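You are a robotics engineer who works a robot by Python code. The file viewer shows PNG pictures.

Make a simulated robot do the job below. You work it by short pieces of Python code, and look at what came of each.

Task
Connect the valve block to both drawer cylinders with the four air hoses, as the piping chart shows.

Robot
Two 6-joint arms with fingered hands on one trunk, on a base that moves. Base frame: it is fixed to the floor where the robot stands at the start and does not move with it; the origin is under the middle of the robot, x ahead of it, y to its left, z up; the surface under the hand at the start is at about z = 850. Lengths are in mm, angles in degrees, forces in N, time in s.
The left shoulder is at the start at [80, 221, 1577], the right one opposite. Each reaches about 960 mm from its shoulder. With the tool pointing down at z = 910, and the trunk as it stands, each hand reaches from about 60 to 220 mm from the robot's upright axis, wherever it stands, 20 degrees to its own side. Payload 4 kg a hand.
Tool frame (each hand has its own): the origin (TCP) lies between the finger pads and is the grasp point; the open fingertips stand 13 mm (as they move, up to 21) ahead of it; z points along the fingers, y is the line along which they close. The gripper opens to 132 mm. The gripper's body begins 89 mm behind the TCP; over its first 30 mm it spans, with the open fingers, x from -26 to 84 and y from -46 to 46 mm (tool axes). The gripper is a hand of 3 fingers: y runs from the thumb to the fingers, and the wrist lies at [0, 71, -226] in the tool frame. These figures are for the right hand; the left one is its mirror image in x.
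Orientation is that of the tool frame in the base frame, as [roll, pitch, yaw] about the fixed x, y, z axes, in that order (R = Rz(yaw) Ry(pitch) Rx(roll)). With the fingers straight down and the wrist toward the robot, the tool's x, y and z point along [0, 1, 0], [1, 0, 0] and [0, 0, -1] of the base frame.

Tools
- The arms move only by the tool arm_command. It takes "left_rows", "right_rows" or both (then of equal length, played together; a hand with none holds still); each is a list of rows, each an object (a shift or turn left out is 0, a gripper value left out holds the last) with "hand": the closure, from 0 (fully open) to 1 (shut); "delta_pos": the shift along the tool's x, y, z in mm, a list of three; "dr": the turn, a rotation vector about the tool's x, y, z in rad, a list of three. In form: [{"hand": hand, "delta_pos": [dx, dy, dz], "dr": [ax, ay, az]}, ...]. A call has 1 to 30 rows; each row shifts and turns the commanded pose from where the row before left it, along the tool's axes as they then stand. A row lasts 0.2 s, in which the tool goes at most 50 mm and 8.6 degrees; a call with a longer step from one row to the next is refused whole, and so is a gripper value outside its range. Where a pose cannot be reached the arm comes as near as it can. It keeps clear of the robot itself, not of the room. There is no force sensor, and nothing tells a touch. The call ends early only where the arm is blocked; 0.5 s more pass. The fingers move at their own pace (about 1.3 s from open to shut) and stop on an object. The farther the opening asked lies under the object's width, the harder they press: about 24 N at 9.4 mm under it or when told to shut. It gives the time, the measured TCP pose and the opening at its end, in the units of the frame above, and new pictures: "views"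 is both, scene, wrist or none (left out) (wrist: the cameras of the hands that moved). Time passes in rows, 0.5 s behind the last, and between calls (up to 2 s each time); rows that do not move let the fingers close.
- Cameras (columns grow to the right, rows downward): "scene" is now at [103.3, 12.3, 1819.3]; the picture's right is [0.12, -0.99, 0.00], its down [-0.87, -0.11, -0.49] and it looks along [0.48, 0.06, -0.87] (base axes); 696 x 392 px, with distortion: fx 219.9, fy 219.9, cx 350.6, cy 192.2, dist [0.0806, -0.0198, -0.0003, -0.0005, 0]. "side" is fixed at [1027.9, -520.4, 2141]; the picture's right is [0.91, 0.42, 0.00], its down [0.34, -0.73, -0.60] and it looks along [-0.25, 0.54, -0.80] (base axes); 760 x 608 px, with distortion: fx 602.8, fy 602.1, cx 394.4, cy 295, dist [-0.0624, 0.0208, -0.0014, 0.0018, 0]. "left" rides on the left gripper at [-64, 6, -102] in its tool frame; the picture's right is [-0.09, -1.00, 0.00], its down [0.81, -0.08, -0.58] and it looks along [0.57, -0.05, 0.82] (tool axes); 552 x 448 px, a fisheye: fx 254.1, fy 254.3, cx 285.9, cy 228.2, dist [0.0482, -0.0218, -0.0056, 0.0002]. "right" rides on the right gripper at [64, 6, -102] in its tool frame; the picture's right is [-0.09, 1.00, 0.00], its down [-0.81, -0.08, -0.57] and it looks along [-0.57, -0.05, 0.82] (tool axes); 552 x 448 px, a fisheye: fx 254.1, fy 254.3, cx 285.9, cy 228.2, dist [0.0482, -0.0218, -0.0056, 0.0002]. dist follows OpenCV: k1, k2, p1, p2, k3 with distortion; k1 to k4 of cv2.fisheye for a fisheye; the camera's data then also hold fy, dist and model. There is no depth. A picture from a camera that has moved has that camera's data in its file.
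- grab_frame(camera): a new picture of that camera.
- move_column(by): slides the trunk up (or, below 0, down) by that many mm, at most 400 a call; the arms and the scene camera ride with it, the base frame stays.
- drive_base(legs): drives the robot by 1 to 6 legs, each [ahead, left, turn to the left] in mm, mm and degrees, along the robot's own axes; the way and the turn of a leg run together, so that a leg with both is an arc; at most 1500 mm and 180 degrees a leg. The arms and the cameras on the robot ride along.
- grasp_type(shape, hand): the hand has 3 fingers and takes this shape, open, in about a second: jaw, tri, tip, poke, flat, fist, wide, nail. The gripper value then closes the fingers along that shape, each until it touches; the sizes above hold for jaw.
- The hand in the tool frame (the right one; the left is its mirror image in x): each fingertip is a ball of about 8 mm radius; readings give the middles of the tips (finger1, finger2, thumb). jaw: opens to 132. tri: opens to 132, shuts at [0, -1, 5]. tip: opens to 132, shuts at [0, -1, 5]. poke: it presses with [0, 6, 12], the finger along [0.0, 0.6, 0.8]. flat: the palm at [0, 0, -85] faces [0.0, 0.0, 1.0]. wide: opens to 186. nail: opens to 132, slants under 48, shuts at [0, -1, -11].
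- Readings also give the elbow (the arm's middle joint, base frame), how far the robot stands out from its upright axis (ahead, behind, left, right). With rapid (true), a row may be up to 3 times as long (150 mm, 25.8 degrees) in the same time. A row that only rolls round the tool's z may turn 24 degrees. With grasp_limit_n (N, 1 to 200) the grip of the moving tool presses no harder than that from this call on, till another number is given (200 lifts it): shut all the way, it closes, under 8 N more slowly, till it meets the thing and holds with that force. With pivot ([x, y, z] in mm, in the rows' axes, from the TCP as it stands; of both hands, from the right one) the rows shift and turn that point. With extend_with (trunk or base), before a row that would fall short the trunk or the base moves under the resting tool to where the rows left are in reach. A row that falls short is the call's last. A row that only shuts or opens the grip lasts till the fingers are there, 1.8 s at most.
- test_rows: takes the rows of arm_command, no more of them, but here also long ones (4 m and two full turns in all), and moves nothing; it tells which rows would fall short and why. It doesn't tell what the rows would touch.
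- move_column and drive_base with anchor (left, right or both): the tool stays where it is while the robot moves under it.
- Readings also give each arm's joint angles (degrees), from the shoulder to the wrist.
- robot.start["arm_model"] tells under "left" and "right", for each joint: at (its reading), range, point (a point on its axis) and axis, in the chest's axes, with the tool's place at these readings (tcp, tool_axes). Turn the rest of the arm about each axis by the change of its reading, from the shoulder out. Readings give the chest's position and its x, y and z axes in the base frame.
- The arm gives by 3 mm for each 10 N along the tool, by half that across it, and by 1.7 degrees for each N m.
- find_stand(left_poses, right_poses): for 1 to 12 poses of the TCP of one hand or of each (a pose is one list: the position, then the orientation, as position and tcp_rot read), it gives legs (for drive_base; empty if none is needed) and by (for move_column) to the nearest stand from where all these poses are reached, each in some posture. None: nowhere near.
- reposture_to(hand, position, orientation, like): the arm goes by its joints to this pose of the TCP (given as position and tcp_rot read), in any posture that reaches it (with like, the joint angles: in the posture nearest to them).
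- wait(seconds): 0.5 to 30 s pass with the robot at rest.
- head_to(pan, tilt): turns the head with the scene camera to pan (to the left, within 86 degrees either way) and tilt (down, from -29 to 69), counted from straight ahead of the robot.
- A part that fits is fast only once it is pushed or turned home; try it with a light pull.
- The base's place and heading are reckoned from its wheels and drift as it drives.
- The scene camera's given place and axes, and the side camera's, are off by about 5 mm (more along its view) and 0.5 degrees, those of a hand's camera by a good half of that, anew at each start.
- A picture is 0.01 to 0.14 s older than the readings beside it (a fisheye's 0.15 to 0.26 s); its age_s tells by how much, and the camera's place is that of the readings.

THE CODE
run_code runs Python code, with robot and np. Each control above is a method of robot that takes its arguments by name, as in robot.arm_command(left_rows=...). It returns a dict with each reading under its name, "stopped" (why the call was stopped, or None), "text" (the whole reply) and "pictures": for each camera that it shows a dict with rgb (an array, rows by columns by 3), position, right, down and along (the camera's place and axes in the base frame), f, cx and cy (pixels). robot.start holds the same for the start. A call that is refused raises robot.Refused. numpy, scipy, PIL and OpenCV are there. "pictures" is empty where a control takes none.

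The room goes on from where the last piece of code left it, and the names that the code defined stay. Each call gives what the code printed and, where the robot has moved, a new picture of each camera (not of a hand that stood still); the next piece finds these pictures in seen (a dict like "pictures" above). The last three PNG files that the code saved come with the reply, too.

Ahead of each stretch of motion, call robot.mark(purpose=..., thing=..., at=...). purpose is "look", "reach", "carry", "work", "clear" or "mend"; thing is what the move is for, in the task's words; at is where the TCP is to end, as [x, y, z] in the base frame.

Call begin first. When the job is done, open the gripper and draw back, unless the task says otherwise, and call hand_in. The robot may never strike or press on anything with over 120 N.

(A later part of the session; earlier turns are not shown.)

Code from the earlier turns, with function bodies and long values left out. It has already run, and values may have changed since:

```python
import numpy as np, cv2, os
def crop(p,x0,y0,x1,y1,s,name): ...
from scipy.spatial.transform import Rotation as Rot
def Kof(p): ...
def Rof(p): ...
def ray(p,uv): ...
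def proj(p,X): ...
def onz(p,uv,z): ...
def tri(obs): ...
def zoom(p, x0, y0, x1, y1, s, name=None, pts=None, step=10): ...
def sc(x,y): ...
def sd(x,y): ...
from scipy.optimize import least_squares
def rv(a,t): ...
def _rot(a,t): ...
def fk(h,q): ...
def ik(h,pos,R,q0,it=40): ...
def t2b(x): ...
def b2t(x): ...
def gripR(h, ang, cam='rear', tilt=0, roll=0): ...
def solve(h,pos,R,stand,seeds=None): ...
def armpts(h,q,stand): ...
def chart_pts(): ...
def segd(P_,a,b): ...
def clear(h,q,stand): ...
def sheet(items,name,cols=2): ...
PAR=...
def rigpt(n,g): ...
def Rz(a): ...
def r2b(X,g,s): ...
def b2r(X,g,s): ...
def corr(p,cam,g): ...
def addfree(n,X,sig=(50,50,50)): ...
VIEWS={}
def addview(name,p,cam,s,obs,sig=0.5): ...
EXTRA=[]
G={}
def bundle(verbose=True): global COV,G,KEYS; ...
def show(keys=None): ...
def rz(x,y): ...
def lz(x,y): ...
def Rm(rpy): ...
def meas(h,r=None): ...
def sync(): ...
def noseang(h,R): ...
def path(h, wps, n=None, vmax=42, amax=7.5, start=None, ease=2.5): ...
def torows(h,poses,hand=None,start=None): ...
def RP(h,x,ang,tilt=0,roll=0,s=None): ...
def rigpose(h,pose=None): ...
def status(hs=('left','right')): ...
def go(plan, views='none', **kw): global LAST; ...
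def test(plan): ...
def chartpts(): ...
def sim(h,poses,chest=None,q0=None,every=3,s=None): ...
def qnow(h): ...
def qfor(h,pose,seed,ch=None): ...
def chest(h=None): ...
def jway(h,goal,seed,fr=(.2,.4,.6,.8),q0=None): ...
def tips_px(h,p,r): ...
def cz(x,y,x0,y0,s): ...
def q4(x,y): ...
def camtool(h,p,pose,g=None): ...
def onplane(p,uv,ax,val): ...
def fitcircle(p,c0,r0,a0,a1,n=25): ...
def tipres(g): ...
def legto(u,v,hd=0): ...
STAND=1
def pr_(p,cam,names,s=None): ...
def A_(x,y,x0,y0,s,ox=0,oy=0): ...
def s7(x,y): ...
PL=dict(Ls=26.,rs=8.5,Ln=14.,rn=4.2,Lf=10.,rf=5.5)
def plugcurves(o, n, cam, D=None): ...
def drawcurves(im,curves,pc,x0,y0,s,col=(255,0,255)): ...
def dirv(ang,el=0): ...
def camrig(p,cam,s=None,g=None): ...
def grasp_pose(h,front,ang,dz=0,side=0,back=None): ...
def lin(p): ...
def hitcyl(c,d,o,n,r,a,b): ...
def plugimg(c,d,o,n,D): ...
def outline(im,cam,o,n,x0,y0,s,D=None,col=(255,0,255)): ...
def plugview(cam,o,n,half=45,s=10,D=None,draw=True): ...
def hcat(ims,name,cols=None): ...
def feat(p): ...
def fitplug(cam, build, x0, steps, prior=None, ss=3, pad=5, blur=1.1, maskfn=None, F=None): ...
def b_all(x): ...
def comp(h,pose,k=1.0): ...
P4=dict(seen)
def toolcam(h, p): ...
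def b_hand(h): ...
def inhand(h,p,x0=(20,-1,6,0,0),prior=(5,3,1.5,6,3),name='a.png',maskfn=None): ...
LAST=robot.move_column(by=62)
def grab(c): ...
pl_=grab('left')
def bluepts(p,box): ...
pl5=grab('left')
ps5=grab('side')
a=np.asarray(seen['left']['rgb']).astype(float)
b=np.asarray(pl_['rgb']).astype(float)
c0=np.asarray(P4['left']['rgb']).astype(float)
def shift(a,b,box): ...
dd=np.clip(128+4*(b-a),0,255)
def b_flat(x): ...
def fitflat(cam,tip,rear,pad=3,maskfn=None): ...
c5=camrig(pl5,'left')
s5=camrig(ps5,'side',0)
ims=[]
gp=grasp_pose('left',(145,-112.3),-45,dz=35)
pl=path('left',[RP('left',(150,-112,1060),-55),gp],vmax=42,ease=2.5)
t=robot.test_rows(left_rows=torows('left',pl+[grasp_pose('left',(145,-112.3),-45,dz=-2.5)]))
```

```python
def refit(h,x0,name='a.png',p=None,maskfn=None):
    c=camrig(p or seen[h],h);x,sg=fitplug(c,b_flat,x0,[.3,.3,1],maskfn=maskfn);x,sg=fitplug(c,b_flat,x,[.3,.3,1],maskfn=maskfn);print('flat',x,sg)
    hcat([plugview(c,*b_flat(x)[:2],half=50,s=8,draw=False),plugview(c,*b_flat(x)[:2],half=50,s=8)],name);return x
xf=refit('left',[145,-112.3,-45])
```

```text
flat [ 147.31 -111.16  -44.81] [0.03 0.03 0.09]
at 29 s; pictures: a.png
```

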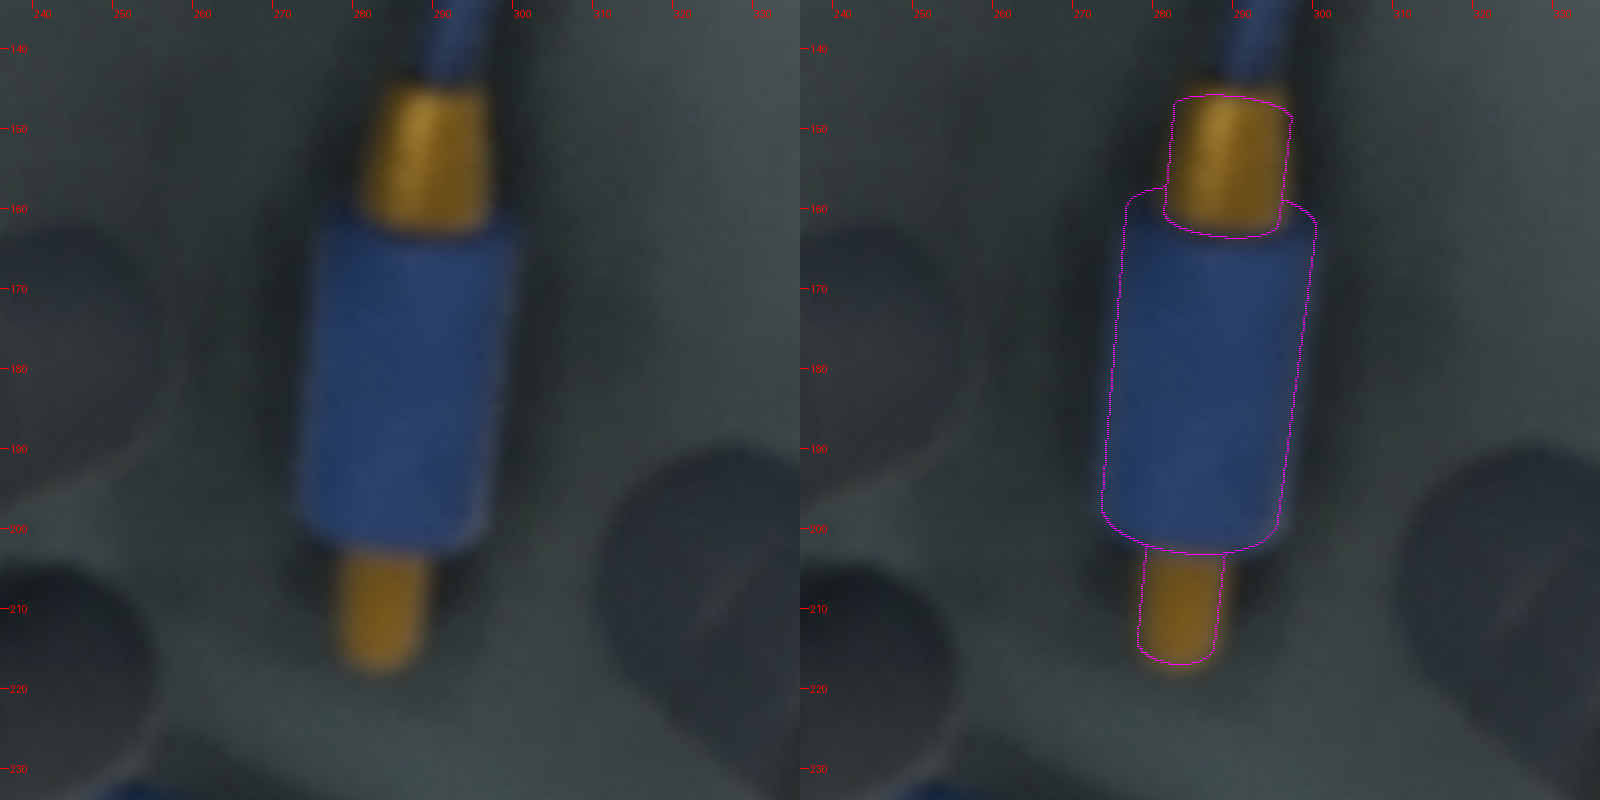

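```python
PL.update(Ls=26.,rs=7.5,Ln=13.2,rn=3.4,Lf=8.6,rf=4.4)
def pick(h,xf,dz=-2.5,force=12,side=0.4):
    gp=grasp_pose(h,xf[:2],xf[2],dz=dz,side=side)
    pl=path(h,[comp(h,gp,0.8)],vmax=14,ease=1.5)
    print('aim',b2r(gp[0],G,STAND))
    return go({h:(pl+[pl[-1]]*2,[None]*(len(pl)+1)+[1.0])},grasp_limit_n=force)
r=pick('left',xf)
```

```text
aim [134.97 -99.46 862.45]
t 31.3 stopped None base [304.3, 13.5, 25.6] chest [310.1, 12.7, 1584.9]
left rig [135.96 -99.96 865.1 ] -44.88 [0.21 0.07] err [ 1.31 -1.18  2.45] [-0.0, -0.36, 0.03] w 9.4 [[-12.7, 13.2, 6.5], [11.9, 14.5, 6.0], [0.1, -14.3, 3.5]] [-26.2, 26.9, 0.0, 38.6, -45.0, -59.5, -86.9]
at 31 s; pictures: scene, left, side
```

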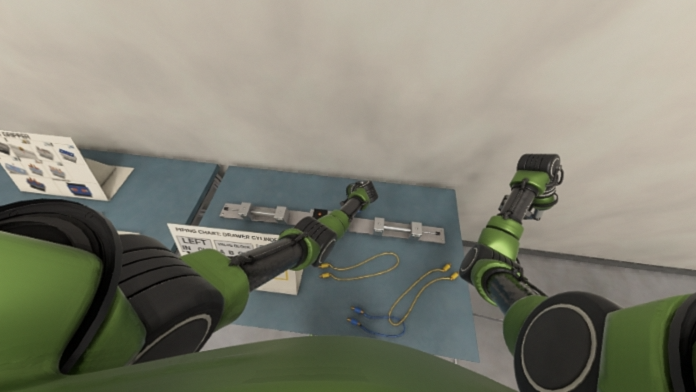

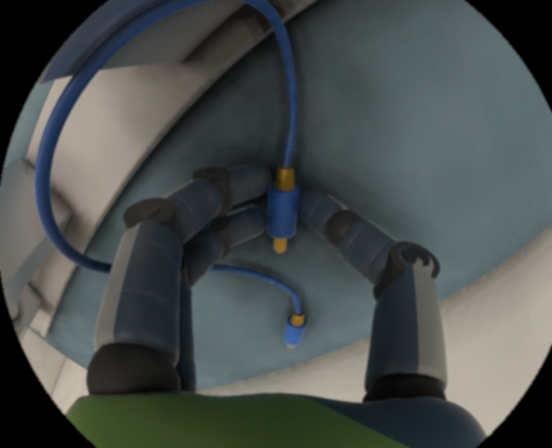

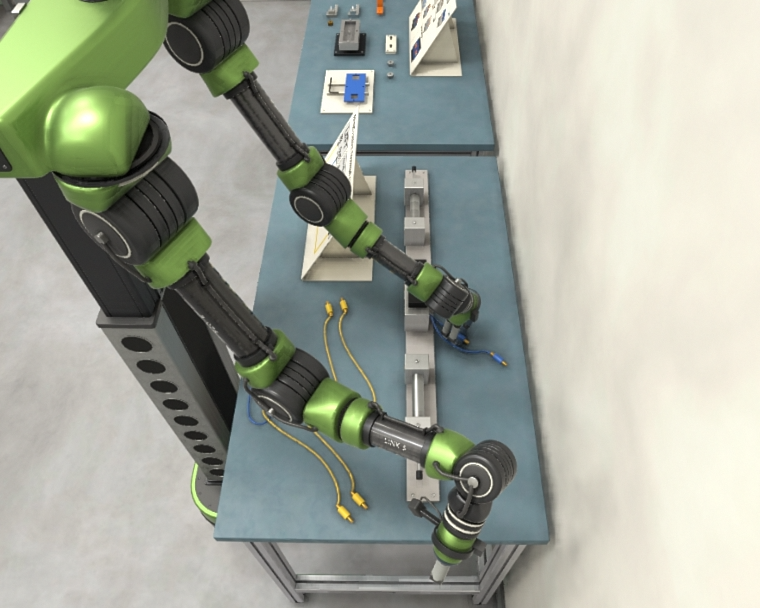

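```python
def hitsph(c,d,o,r):
    oc=c-o;B=d@oc;disc=B*B-(oc@oc-r*r);return np.where(disc>0,-B-np.sqrt(np.maximum(disc,0)),np.inf)
def plugimg(c,d,o,n,D):
    T0=np.full(len(d),1e8)
    for (t,ax,r) in D.get('occ',[]): T0=np.minimum(T0,np.minimum(hitsph(c,d,t,r),hitcyl(c,d,t,ax,r,-20,0)))
    T=np.stack([T0,hitcyl(c,d,o,n,D['rs'],-D['Ls'],0),hitcyl(c,d,o,n,D['rn'],0,D['Ln']),hitcyl(c,d,o,n,D['rf'],-D['Ls']-D['Lf'],-D['Ls'])])
    return T.argmin(0),T.min(0)
def b_hand(h,tips):
    sg=1 if h=='left' else -1
    def f(x):
        n=np.array([sg*np.cos(np.radians(x[3]))*np.cos(np.radians(x[4])),np.sin(np.radians(x[3]))*np.cos(np.radians(x[4])),np.sin(np.radians(x[4]))])
        xs=[-12*sg,12*sg,0]
        occ=[(np.array([xs[i],x[5+i],tips[i][2]]),np.array([0,-.66,.75]) if i<2 else np.array([0,.54,.84]),8. if i<2 else 8.7) for i in range(3)]
        return np.array([sg*x[0],x[1],x[2]]),n,dict(PL,occ=occ)
    return f
def inhand(h,p,x0=(17,-.5,6,0,0),prior=(5,3,1.5,6,3),name='a.png',maskfn=None,tips=None):
    tips=tips or LAST[h+'_fingertips']
    c=toolcam(h,p);b=b_hand(h,tips)
    x,sg=fitplug(c,b,list(x0)+[t[1] for t in tips],[.3,.3,.3,1,1,.4,.4,.4],prior=list(prior)+[1,1,1],maskfn=maskfn)
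    o,n,Dd=b(x);print('in hand',x,sg)
    if name: hcat([plugview(c,o,n,half=55,s=8,draw=False),plugview(c,o,n,half=55,s=8,D=Dd)],name)
    return x
xh=inhand('left',seen['left'])
```

```text
in hand [ 17.13   0.07   6.11  -1.46   0.32  14.55  15.54 -15.5 ] [0.16 0.04 0.21 0.09 0.29 0.18 0.5  0.22]
at 31 s; pictures: a.png
```

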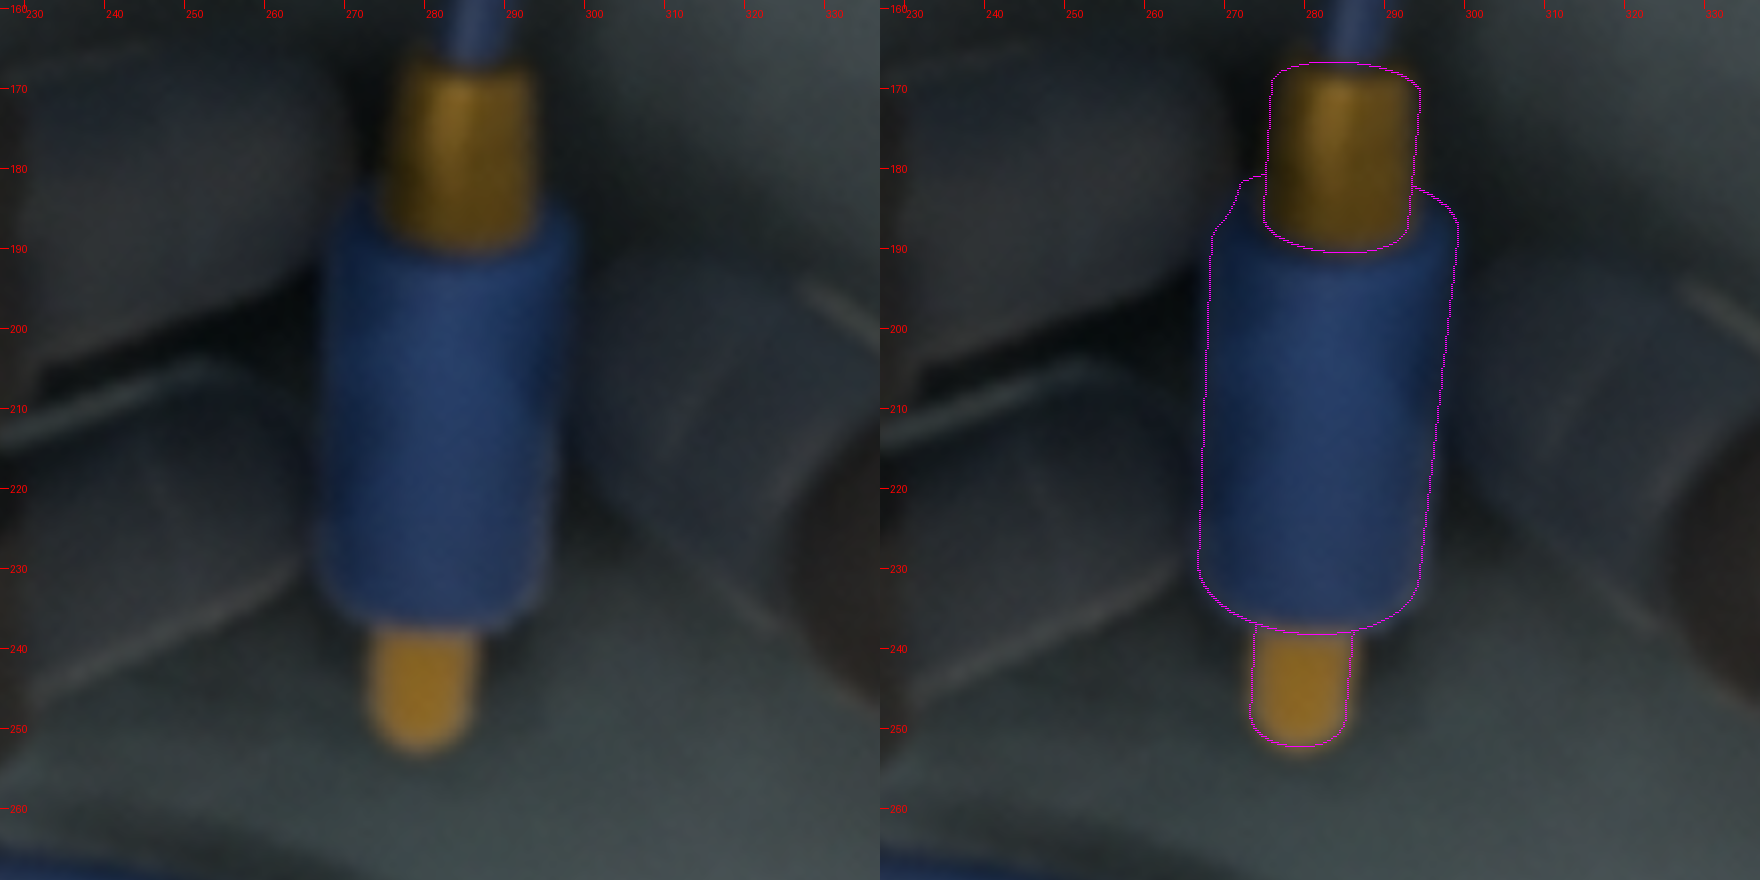

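```python
wp=[RP('left',(135,-108,990),-50),RP('left',(125,-145,1185),-62),RP('left',(70,-168,1255),-70),RP('left',(-15,-170,1256),-72),RP('left',(-80,-170,1215),-70)]
pl=path('left',wp,vmax=36,ease=2.5);print(len(pl));q=sim('left',pl,chest('left'),every=2)
wp2=[RP('left',(-108,-125,1140),-58),RP('left',(-100,-40,1035),-30),RP('left',(-72,25,965),-8),RP('left',(-58,58,935),0)]
pl=path('left',wp+wp2,vmax=39,ease=2.5);print(len(pl));q=sim('left',pl,chest('left'),every=2)
test({'left':(pl,)})
```

```text
19
0 [135.43 -98.72 873.01] [-26.05  25.61  42.32 -43.81 -61.12 -89.65] err 0.0 chart elb 100
2 [ 135.59 -102.46  931.61] [ -26.26   20.18   61.35  -39.48  -69.87 -101.2 ] err 0.0 chart elb 96
4 [ 134.86 -109.12 1000.37] [ -26.76   18.06   76.06  -36.73  -78.2  -111.24] err 0.0 chart elb 104
6 [ 133.52 -118.65 1068.77] [ -27.54   18.5    86.86  -34.85  -85.43 -120.51] err 0.0 chart elb 117
8 [ 130.17 -132.04 1136.45] [ -28.78   20.92   94.91  -33.71  -92.58 -128.6 ] err 0.0 chart elb 129
10 [ 119.99 -149.94 1202.12] [ -30.8    24.38  101.52  -33.07  -99.65 -136.19] err 0.0 chart up 140
12 [  78.18 -165.97 1253.04] [ -34.71   24.76  111.21  -33.63 -107.41 -142.88] err 0.0 chart up 150
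14 [   9.8  -170.33 1255.91] [ -40.53   18.76  121.96  -36.51 -112.6  -143.78] err 0.0 chart up 152
16 [ -54.81 -170.19 1238.61] [ -47.34   11.3   129.46  -40.64 -115.   -139.79] err 3.0 chart up 161
18 [ -80. -170. 1215.] [ -50.51    6.56  130.65  -41.63 -114.62 -135.03] err 0.0 chart elb 168
28
0 [135.44 -98.76 874.03] [-26.05  25.46  42.76 -43.7  -61.31 -89.91] err 0.0 chart elb 100
2 [ 135.55 -103.04  938.44] [ -26.3    19.82   63.06  -39.14  -70.76 -102.3 ] err 0.0 chart elb 96
4 [ 134.67 -110.72 1013.99] [ -26.88   17.96   78.48  -36.29  -79.65 -113.21] err 0.0 chart elb 106
6 [ 132.82 -122.2  1089.02] [ -27.85   19.04   89.51  -34.44  -87.56 -123.02] err 0.0 chart elb 121
8 [ 127.77 -138.66 1162.95] [ -29.46   22.31   97.53  -33.43  -95.4  -131.58] err 0.0 chart up 133
10 [ 103.36 -157.97 1230.91] [ -32.43   25.09  106.01  -33.21 -103.61 -139.7 ] err 0.0 chart up 145
12 [  37.74 -170.71 1255.64] [ -38.17   21.33  117.63  -35.13 -110.52 -143.66] err 0.0 chart up 150
14 [ -37.17 -171.38 1250.05] [ -45.4    14.16  127.88  -39.64 -115.   -142.03] err 2.9 chart up 157
15 [ -67.78 -172.77 1227.89] [ -49.22    9.25  129.9   -41.32 -115.   -137.43] err 1.5 chart up 164
16 [ -90.21 -162.48 1199.67] [ -51.24    3.67  131.01  -42.55 -114.38 -131.18] err 0.0 chart elb 171
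18 [-108.28 -123.57 1137.72] [ -49.77   -6.43  129.82  -42.67 -110.48 -117.79] err 0.0 chart hand 162
20 [-109.32  -79.91 1081.09] [ -44.36  -12.26  125.03  -42.38 -108.19 -103.88] err 0.0 chart hand 117
22 [ -97.99  -34.98 1028.97] [ -35.76  -14.34  117.92  -41.13 -105.16  -93.07] err 0.0 chart hand 72
24 [-79.77   7.13 982.87] [ -26.21  -12.97  109.03  -39.83 -102.72  -84.16] err 0.0 chart hand 40
25 [-69.42  31.04 959.18] [ -20.88  -11.53  103.8   -39.16 -100.99  -80.26] err 0.0 chart hand 25
26 [-61.45  49.83 942.15] [-16.85 -10.24  99.78 -38.79 -99.2  -78.12] err 0.0 chart hand 18
27 [-58.  58. 935.] [-15.14  -9.6   97.98 -38.65 -98.41 -77.26] err 0.0 chart hand 19
every row is in reach
left fingertips at the last pose, as now bent (base frame): [[562.0, 348.0, 928.0], [585.0, 357.0, 928.0], [561.0, 378.0, 930.0]]
at 31 s; pictures: scene, side
```

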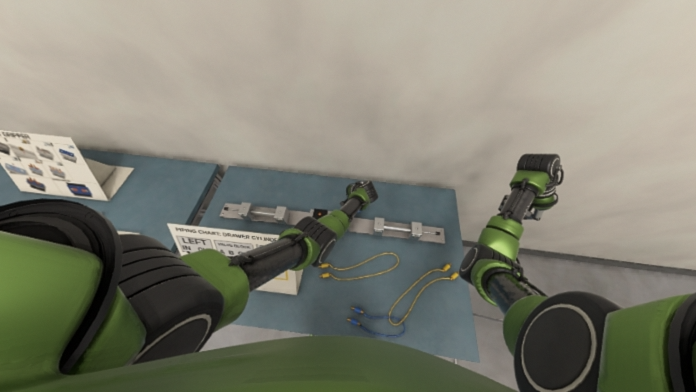

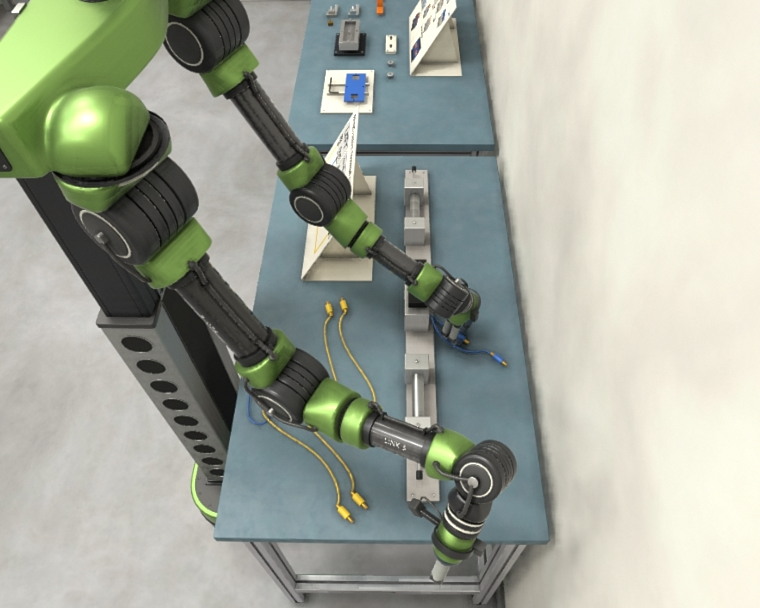

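```python
wp=[RP('left',(135,-108,990),-50),RP('left',(125,-145,1185),-64),RP('left',(70,-168,1253),-73),RP('left',(-15,-172,1255),-78,roll=2),RP('left',(-85,-178,1228),-80,roll=4)]
pl=path('left',wp,vmax=32,ease=3);print(len(pl));q=sim('left',pl,chest('left'),every=3)
t=robot.test_rows(left_rows=torows('left',pl));print(t['text'])
if 'every row is in reach' in t['text']:
    robot.mark(purpose='carry',thing='blue air hose, to port A of the valve block',at=[float(x) for x in RP('left',(-20,60,907),0)[0]])
    r=go({'left':(pl,)})
```

```text
21
0 [135.4  -98.64 871.  ] [-26.05  25.92  41.43 -44.03 -60.76 -89.13] err 0.0 chart elb 101
3 [ 135.46 -104.09  950.21] [ -26.38   19.29   65.85  -38.59  -72.26 -104.1 ] err 0.0 chart elb 97
6 [ 134.16 -114.68 1043.62] [ -27.17   17.98   83.39  -35.27  -82.49 -117.75] err 0.0 chart elb 111
9 [ 130.25 -131.83 1135.95] [ -28.66   20.68   95.2   -33.08  -91.85 -129.78] err 0.0 chart elb 129
12 [ 108.28 -155.86 1222.69] [ -31.75   24.54  105.27  -31.81 -101.5  -140.61] err 0.0 chart up 143
15 [  27.89 -171.26 1254.52] [ -39.05   19.35  120.36  -33.69 -108.82 -146.53] err 0.0 chart up 149
18 [ -61.48 -175.68 1241.38] [ -49.82    9.09  132.21  -39.57 -110.9  -144.18] err 0.0 chart up 165
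20 [ -85. -178. 1228.] [ -53.57    5.43  133.81  -41.32 -110.05 -141.32] err 0.0 chart up 172
every row is in reach
left fingertips at the last pose, as now bent (base frame): [[626.0, 143.0, 1221.0], [639.0, 123.0, 1221.0], [656.0, 149.0, 1225.0]]
t 36.0 stopped None base [304.3, 13.5, 25.6] chest [310.1, 12.3, 1586.6]
left rig [ -86.35 -179.91 1229.2 ] -79.88 [3.87 0.49] err [-0.4 -2.3  1.2] [-0.22, -0.03, 0.12] w 10.1 [[-11.3, 12.0, 5.2], [11.3, 12.6, 4.4], [-0.2, -12.5, 2.7]] [-54.1, 5.6, 0.0, 133.5, -41.7, -110.1, -140.9]
at 36 s; pictures: scene, left, side
```

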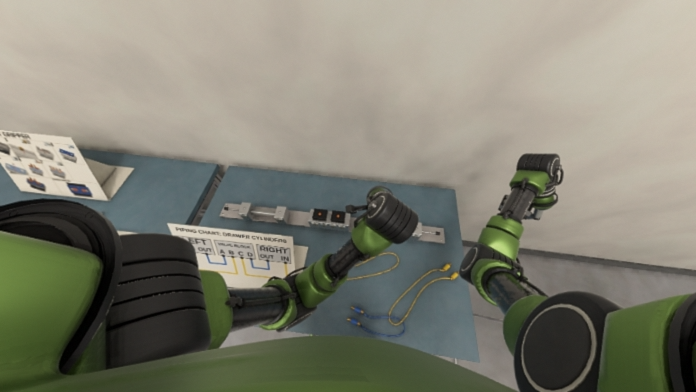

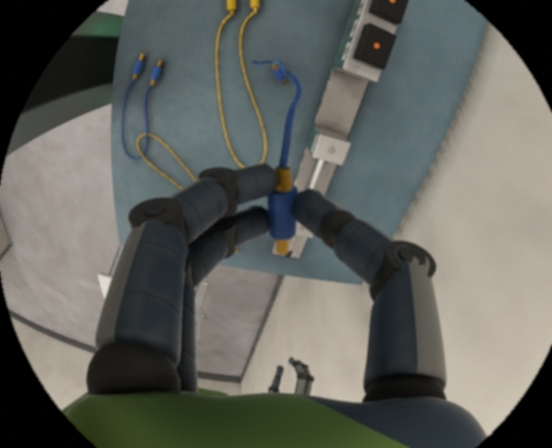

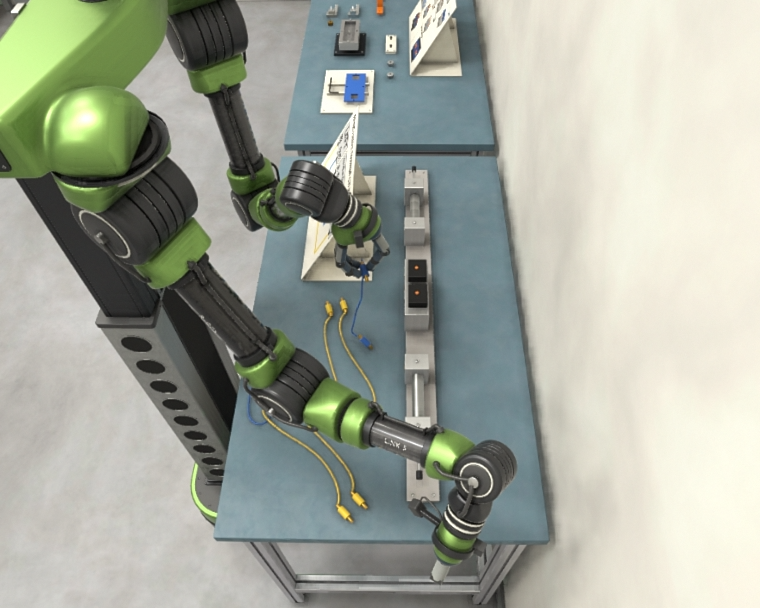

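```python
xh=inhand('left',seen['left'],name=None)
wp2=[RP('left',(-80,-125,1150),-60,roll=2),RP('left',(-75,-40,1040),-30),RP('left',(-64,25,965),-8),RP('left',(-58,59,930),1.5)]
pl=path('left',wp2,vmax=38,ease=2.5);print(len(pl));q=sim('left',pl,chest('left'),every=3)
r=go({'left':(pl,)})
```

```text
in hand [ 19.05  -0.76   7.22  -5.28  -2.    12.15  14.85 -14.09] [0.15 0.04 0.19 0.11 0.3  0.06 0.2  0.11]
13
0 [ -84.38 -172.26 1219.15] [ -53.05    4.28  133.06  -41.64 -109.56 -139.  ] err 0.0 chart elb 174
3 [ -79.56 -118.89 1141.57] [ -46.61   -4.16  127.53  -43.16 -107.57 -120.57] err 0.0 chart hand 163
6 [ -76.56  -55.81 1059.5 ] [ -37.07  -10.23  119.18  -41.95 -105.29 -101.23] err 0.0 chart hand 91
9 [-66.9    8.83 982.8 ] [ -25.01  -11.1   107.13  -39.86 -102.24  -84.75] err 0.0 chart hand 39
11 [-59.41  51.07 937.95] [-16.63  -9.57  98.22 -38.54 -99.18 -76.75] err 0.0 chart hand 21
12 [-58.  59. 930.] [-15.05  -9.14  96.47 -38.33 -98.49 -75.5 ] err 0.0 chart hand 21
t 39.9 stopped None base [304.3, 13.5, 25.6] chest [309.8, 13.3, 1586.1]
left rig [-59.12  57.64 929.9 ] 1.42 [ 0.  -0.1] err [-0.43 -1.71 -0.1 ] [-0.09, -0.05, -0.08] w 10.1 [[-11.3, 12.0, 5.2], [11.3, 12.6, 4.4], [-0.2, -12.5, 2.7]] [-15.3, -9.3, 0.0, 96.7, -38.4, -98.5, -75.3]
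at 40 s; pictures: scene, left, side
```

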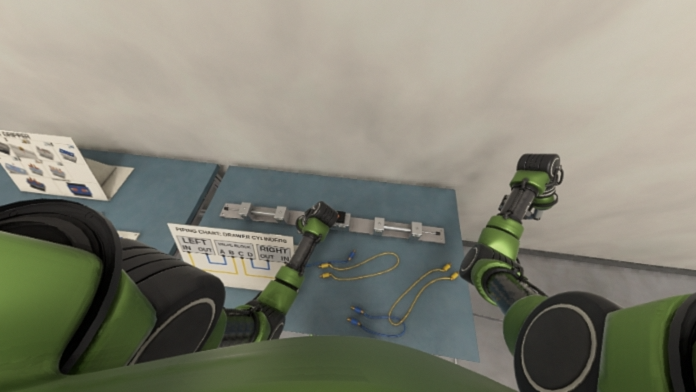

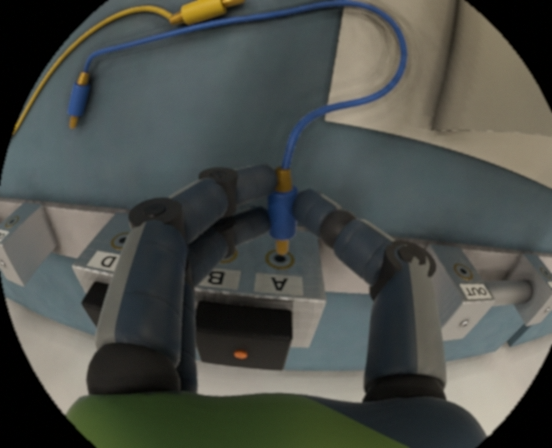

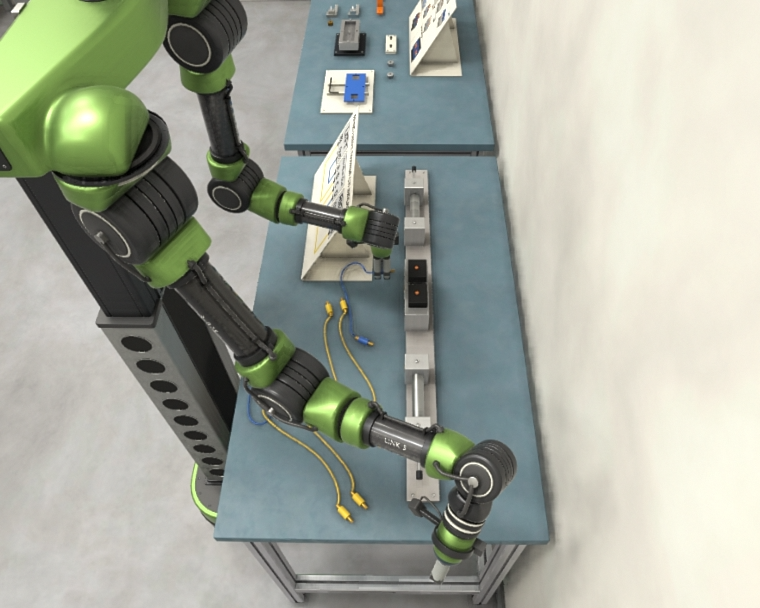

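```python
P6=dict(seen);L6=dict(LAST)
xh=inhand('left',seen['left'],x0=(19,-.7,7,-5,-2),name='b.png')
nm=['A','B','C','D','V.fl','V.fr','V.flb','V.bl','orL','Lo.port','Lo.fl','Lo.fr','Lo.s','Lo.frb','Lo.bl','Lo.br']
pp=pr_(P6['left'],'left',nm);print({k:tuple(np.round(v,1)) for k,v in zip(nm,pp)})
zoom(P6['left'],190,225,340,375,11,'a.png',pts=pp)
hcat([zoom(P6['left'],60,205,160,305,9,pts=pp),zoom(P6['left'],420,235,520,345,9,pts=pp)],'c.png')
```

```text
in hand [ 18.93  -0.69   6.82  -5.12  -2.1   12.2   14.45 -13.48] [0.12 0.04 0.17 0.1  0.25 0.06 0.17 0.09]
{'A': (np.float64(274.3), np.float64(258.9)), 'B': (np.float64(218.1), np.float64(252.9)), 'C': (np.float64(165.7), np.float64(246.5)), 'D': (np.float64(120.2), np.float64(240.1)), 'V.fl': (np.float64(318.2), np.float64(300.5)), 'V.fr': (np.float64(69.5), np.float64(264.2)), 'V.flb': (np.float64(310.3), np.float64(231.5)), 'V.bl': (np.float64(302.8), np.float64(344.9)), 'orL': (np.float64(234.4), np.float64(353.7)), 'Lo.port': (np.float64(458.5), np.float64(272.1)), 'Lo.fl': (np.float64(491.3), np.float64(299.6)), 'Lo.fr': (np.float64(458.0), np.float64(301.2)), 'Lo.s': (np.float64(458.4), np.float64(322.9)), 'Lo.frb': (np.float64(424.0), np.float64(243.3)), 'Lo.bl': (np.float64(457.5), np.float64(338.0)), 'Lo.br': (np.float64(424.4), np.float64(341.5))}
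at 40 s; pictures: b.png, a.png, c.png
```

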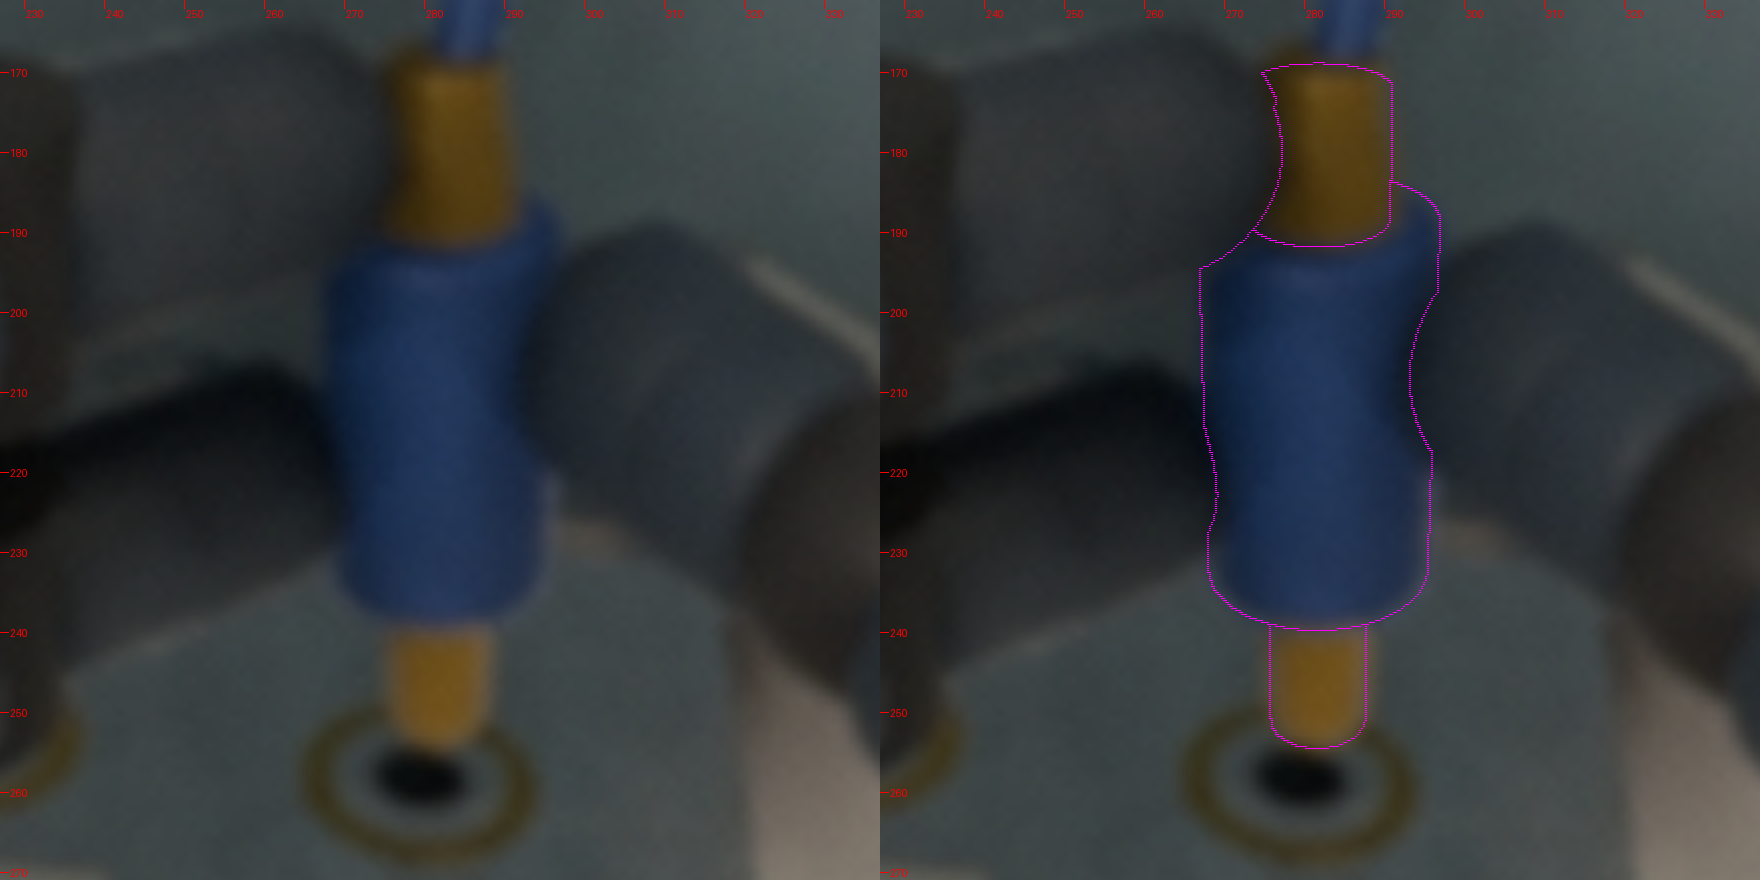

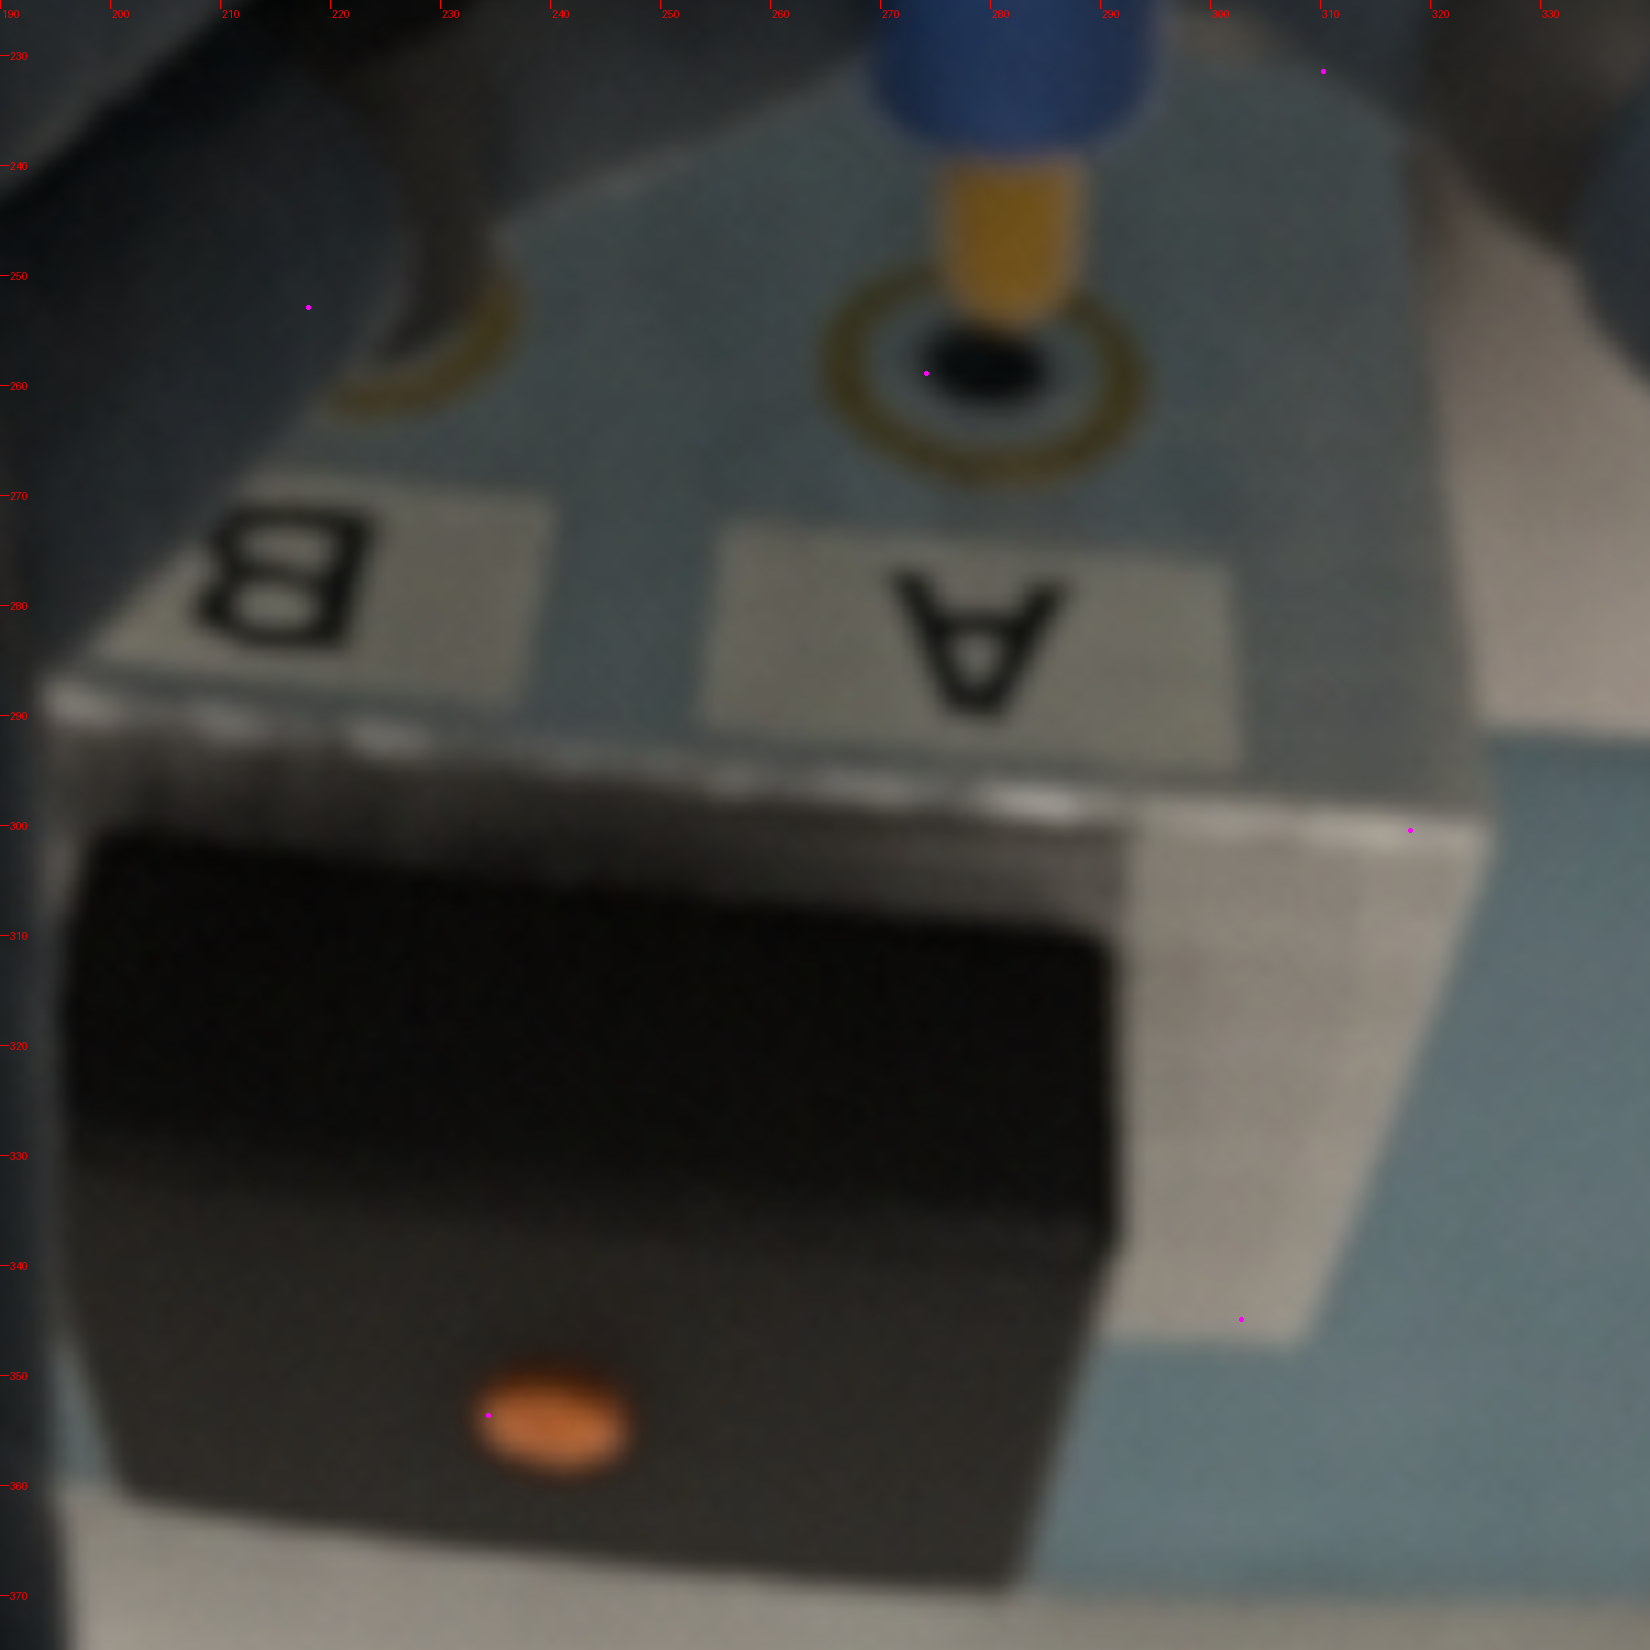

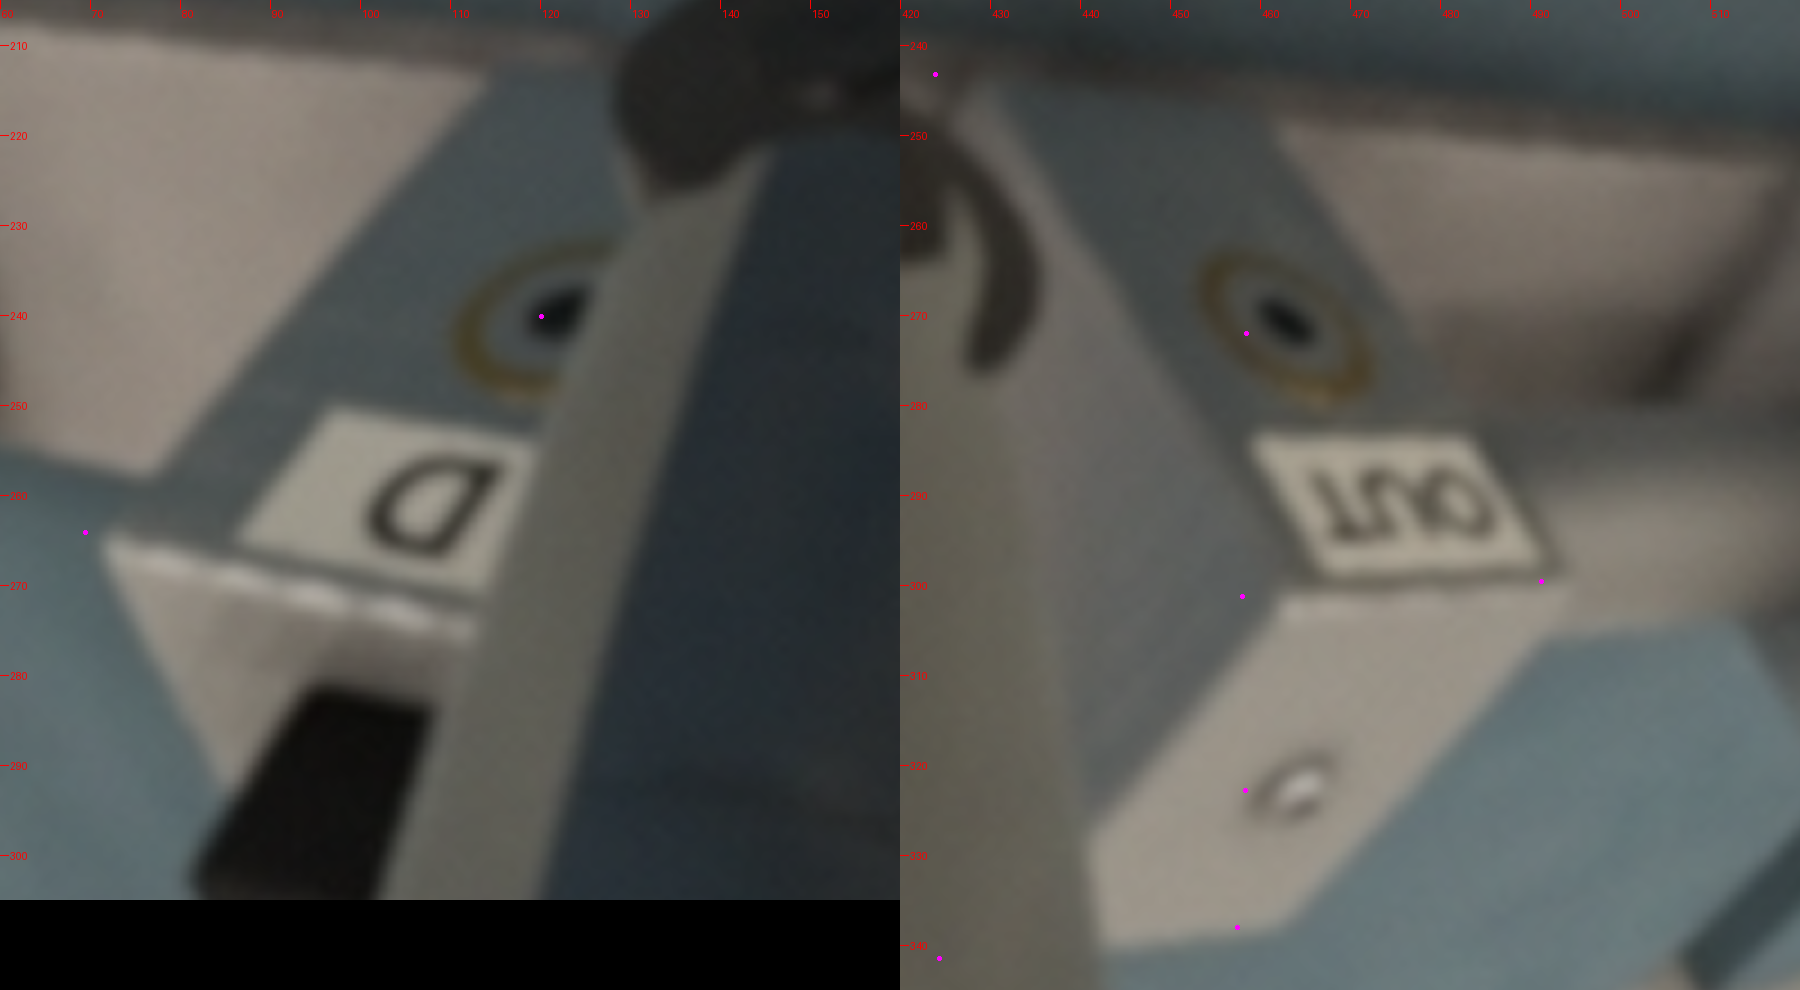

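```python
def viewcam(nm,g):
    v=VIEWS[nm];pc=corr(v['p'],v['cam'],g)
    if f'{nm}:t0' in g:
        Rv=Rot.from_rotvec(np.radians([g[f'{nm}:r{i}'] for i in range(3)])).as_matrix()
        pc['position']=pc['position']+np.array([g[f'{nm}:t{i}'] for i in range(3)])
        for k in('right','down','along'): pc[k]=Rv@pc[k]
    return pc
def loosen(nm,t=1.5,r=0.2):
    for i in range(3): PAR[f'{nm}:t{i}']=(0,t);PAR[f'{nm}:r{i}']=(0,r)
def bundle(verbose=True,only=None):
    global G,COV,KEYS
    KEYS=list(PAR);x0=np.array([G.get(k,PAR[k][0]) for k in KEYS],float);mu=np.array([PAR[k][0] for k in KEYS]);sg=np.array([PAR[k][1] for k in KEYS])
    def res(x,show=False):
        g=dict(zip(KEYS,x));r=[(x-mu)/sg]
        for nm,v in VIEWS.items():
            pc=viewcam(nm,g);ns=list(v['obs'])
            e=np.atleast_2d(proj(pc,r2b([rigpt(n,g) for n in ns],g,v['s'])))-np.array([v['obs'][n] for n in ns])
            r.append(e.ravel()/v['sig'])
            if show and (only is None or nm in only): print(nm,'rms %.2f'%np.sqrt((e**2).mean()),{n:np.round(a,1).tolist() for n,a in zip(ns,e) if np.abs(a).max()>1.5*v['sig']})
        for f in EXTRA: r.append(np.ravel(f(g)))
        return np.concatenate(r)
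    o=least_squares(res,x0,loss='soft_l1',f_scale=2.0,x_scale='jac',max_nfev=25)
    G=dict(zip(KEYS,o.x));COV=np.linalg.inv(o.jac.T@o.jac)
    if verbose: res(o.x,True)
def a11(x,y): return (190+x/11,225+y/11)
addview('left6',P6['left'],'left',1,{'A':(279.6,258.7),'V.fl':a11(1497,824),'V.bl':a11(1303,1353),'orL':a11(552,1425),'V.fr':(60+98/9,205+537/9),'D':(60+560/9,205+313/9),'Lo.port':(420+387/9,235+322/9),
  'Lo.fr':(420+383/9,235+597/9),'Lo.fl':(420+678/9,235+585/9),'Lo.s':(420+395/9,235+787/9),'Lo.bl':(420+385/9,235+930/9)},0.4)
for nm in VIEWS:
    if nm.startswith(('left','right')): loosen(nm)
EXTRA[0]=lambda g:[(g[n+'_z']-g['zt']-7.5)/1.0 for n in('y2a','y2b','b2a','b2b','b1a','b1b','y1a','y1b')]
import time;t0=time.time();bundle();print(time.time()-t0);show(['zt','left_','left6','left2','left1','x1','y1','a1','ph','ps','hb','hv','vw','d','w','Lo','Ro','Li','Ri','or'])
```

```text
side0 rms 0.31 {'Ri.bl': [0.6, 0.0], 'V.br': [-0.9, 0.2], 'V.brb': [-1.3, 0.6], 'b1a': [-0.0, 0.7], 'T.fr': [-0.5, -0.7]}
scene0 rms 0.28 {'T.fr': [0.7, -1.0]}
right0 rms 0.36 {'Ri.flb': [-1.3, -0.1]}
left0 rms 0.26 {}
left1 rms 0.24 {}
left2 rms 0.49 {'V.br': [-1.6, 0.5]}
right2 rms 0.11 {}
scene2 rms 0.23 {'V.br': [-0.2, 0.7]}
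left6 rms 0.66 {'V.fl': [-0.6, 0.8], 'V.bl': [0.2, -2.3], 'Lo.fr': [0.9, -0.2], 'Lo.fl': [0.8, -0.7], 'Lo.bl': [-0.7, -0.2]}
3.9687752723693848
zt=851.78(2.20)  hb=82.99(0.80)  hv=83.90(0.91)  d=56.04(0.29)  w=41.40(0.29)  Ro=-220.20(0.71)  Ri=-380.33(0.95)  Lo=220.23(0.79)  Li=380.11(1.05)  vw=89.27(0.36)  ph=48.92(0.87)  ps=40.34(0.24)  left_t0=2.42(0.48)  left_r0=0.12(0.15)  left_t1=6.00(0.61)  left_r1=-0.03(0.16)  left_t2=-0.63(1.73)  left_r2=-0.24(0.14)  orL_u=29.17(0.65)  orL_v=40.44(0.34)  orL_z=960.90(1.96)  orR_u=28.98(0.76)  orR_v=-39.75(0.54)  orR_z=960.94(2.11)  y1a_u=-159.88(0.97)  y1a_v=-7.10(1.21)  y1a_z=859.68(2.37)  dtip=-0.43(0.59)  x1=642.99(1.03)  y1=338.62(0.96)  a1=25.36(0.13)  y1b_u=-196.72(1.04)  y1b_v=-17.81(1.42)  y1b_z=859.64(2.40)  left1:t0=0.54(1.05)  left1:r0=-0.01(0.15)  left1:t1=0.29(1.05)  left1:r1=0.06(0.17)  left1:t2=0.08(1.06)  left1:r2=0.04(0.15)  left2:t0=-2.40(1.32)  left2:r0=-0.06(0.15)  left2:t1=0.71(1.08)  left2:r1=-0.01(0.17)  left2:t2=0.12(1.04)  left2:r2=0.06(0.14)  left6:t0=1.62(1.20)  left6:r0=-0.20(0.17)  left6:t1=-1.65(1.18)  left6:r1=0.14(0.19)  left6:t2=-1.06(0.99)  left6:r2=-0.07(0.15)
at 40 s; pictures: none, as the robot has not moved
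```

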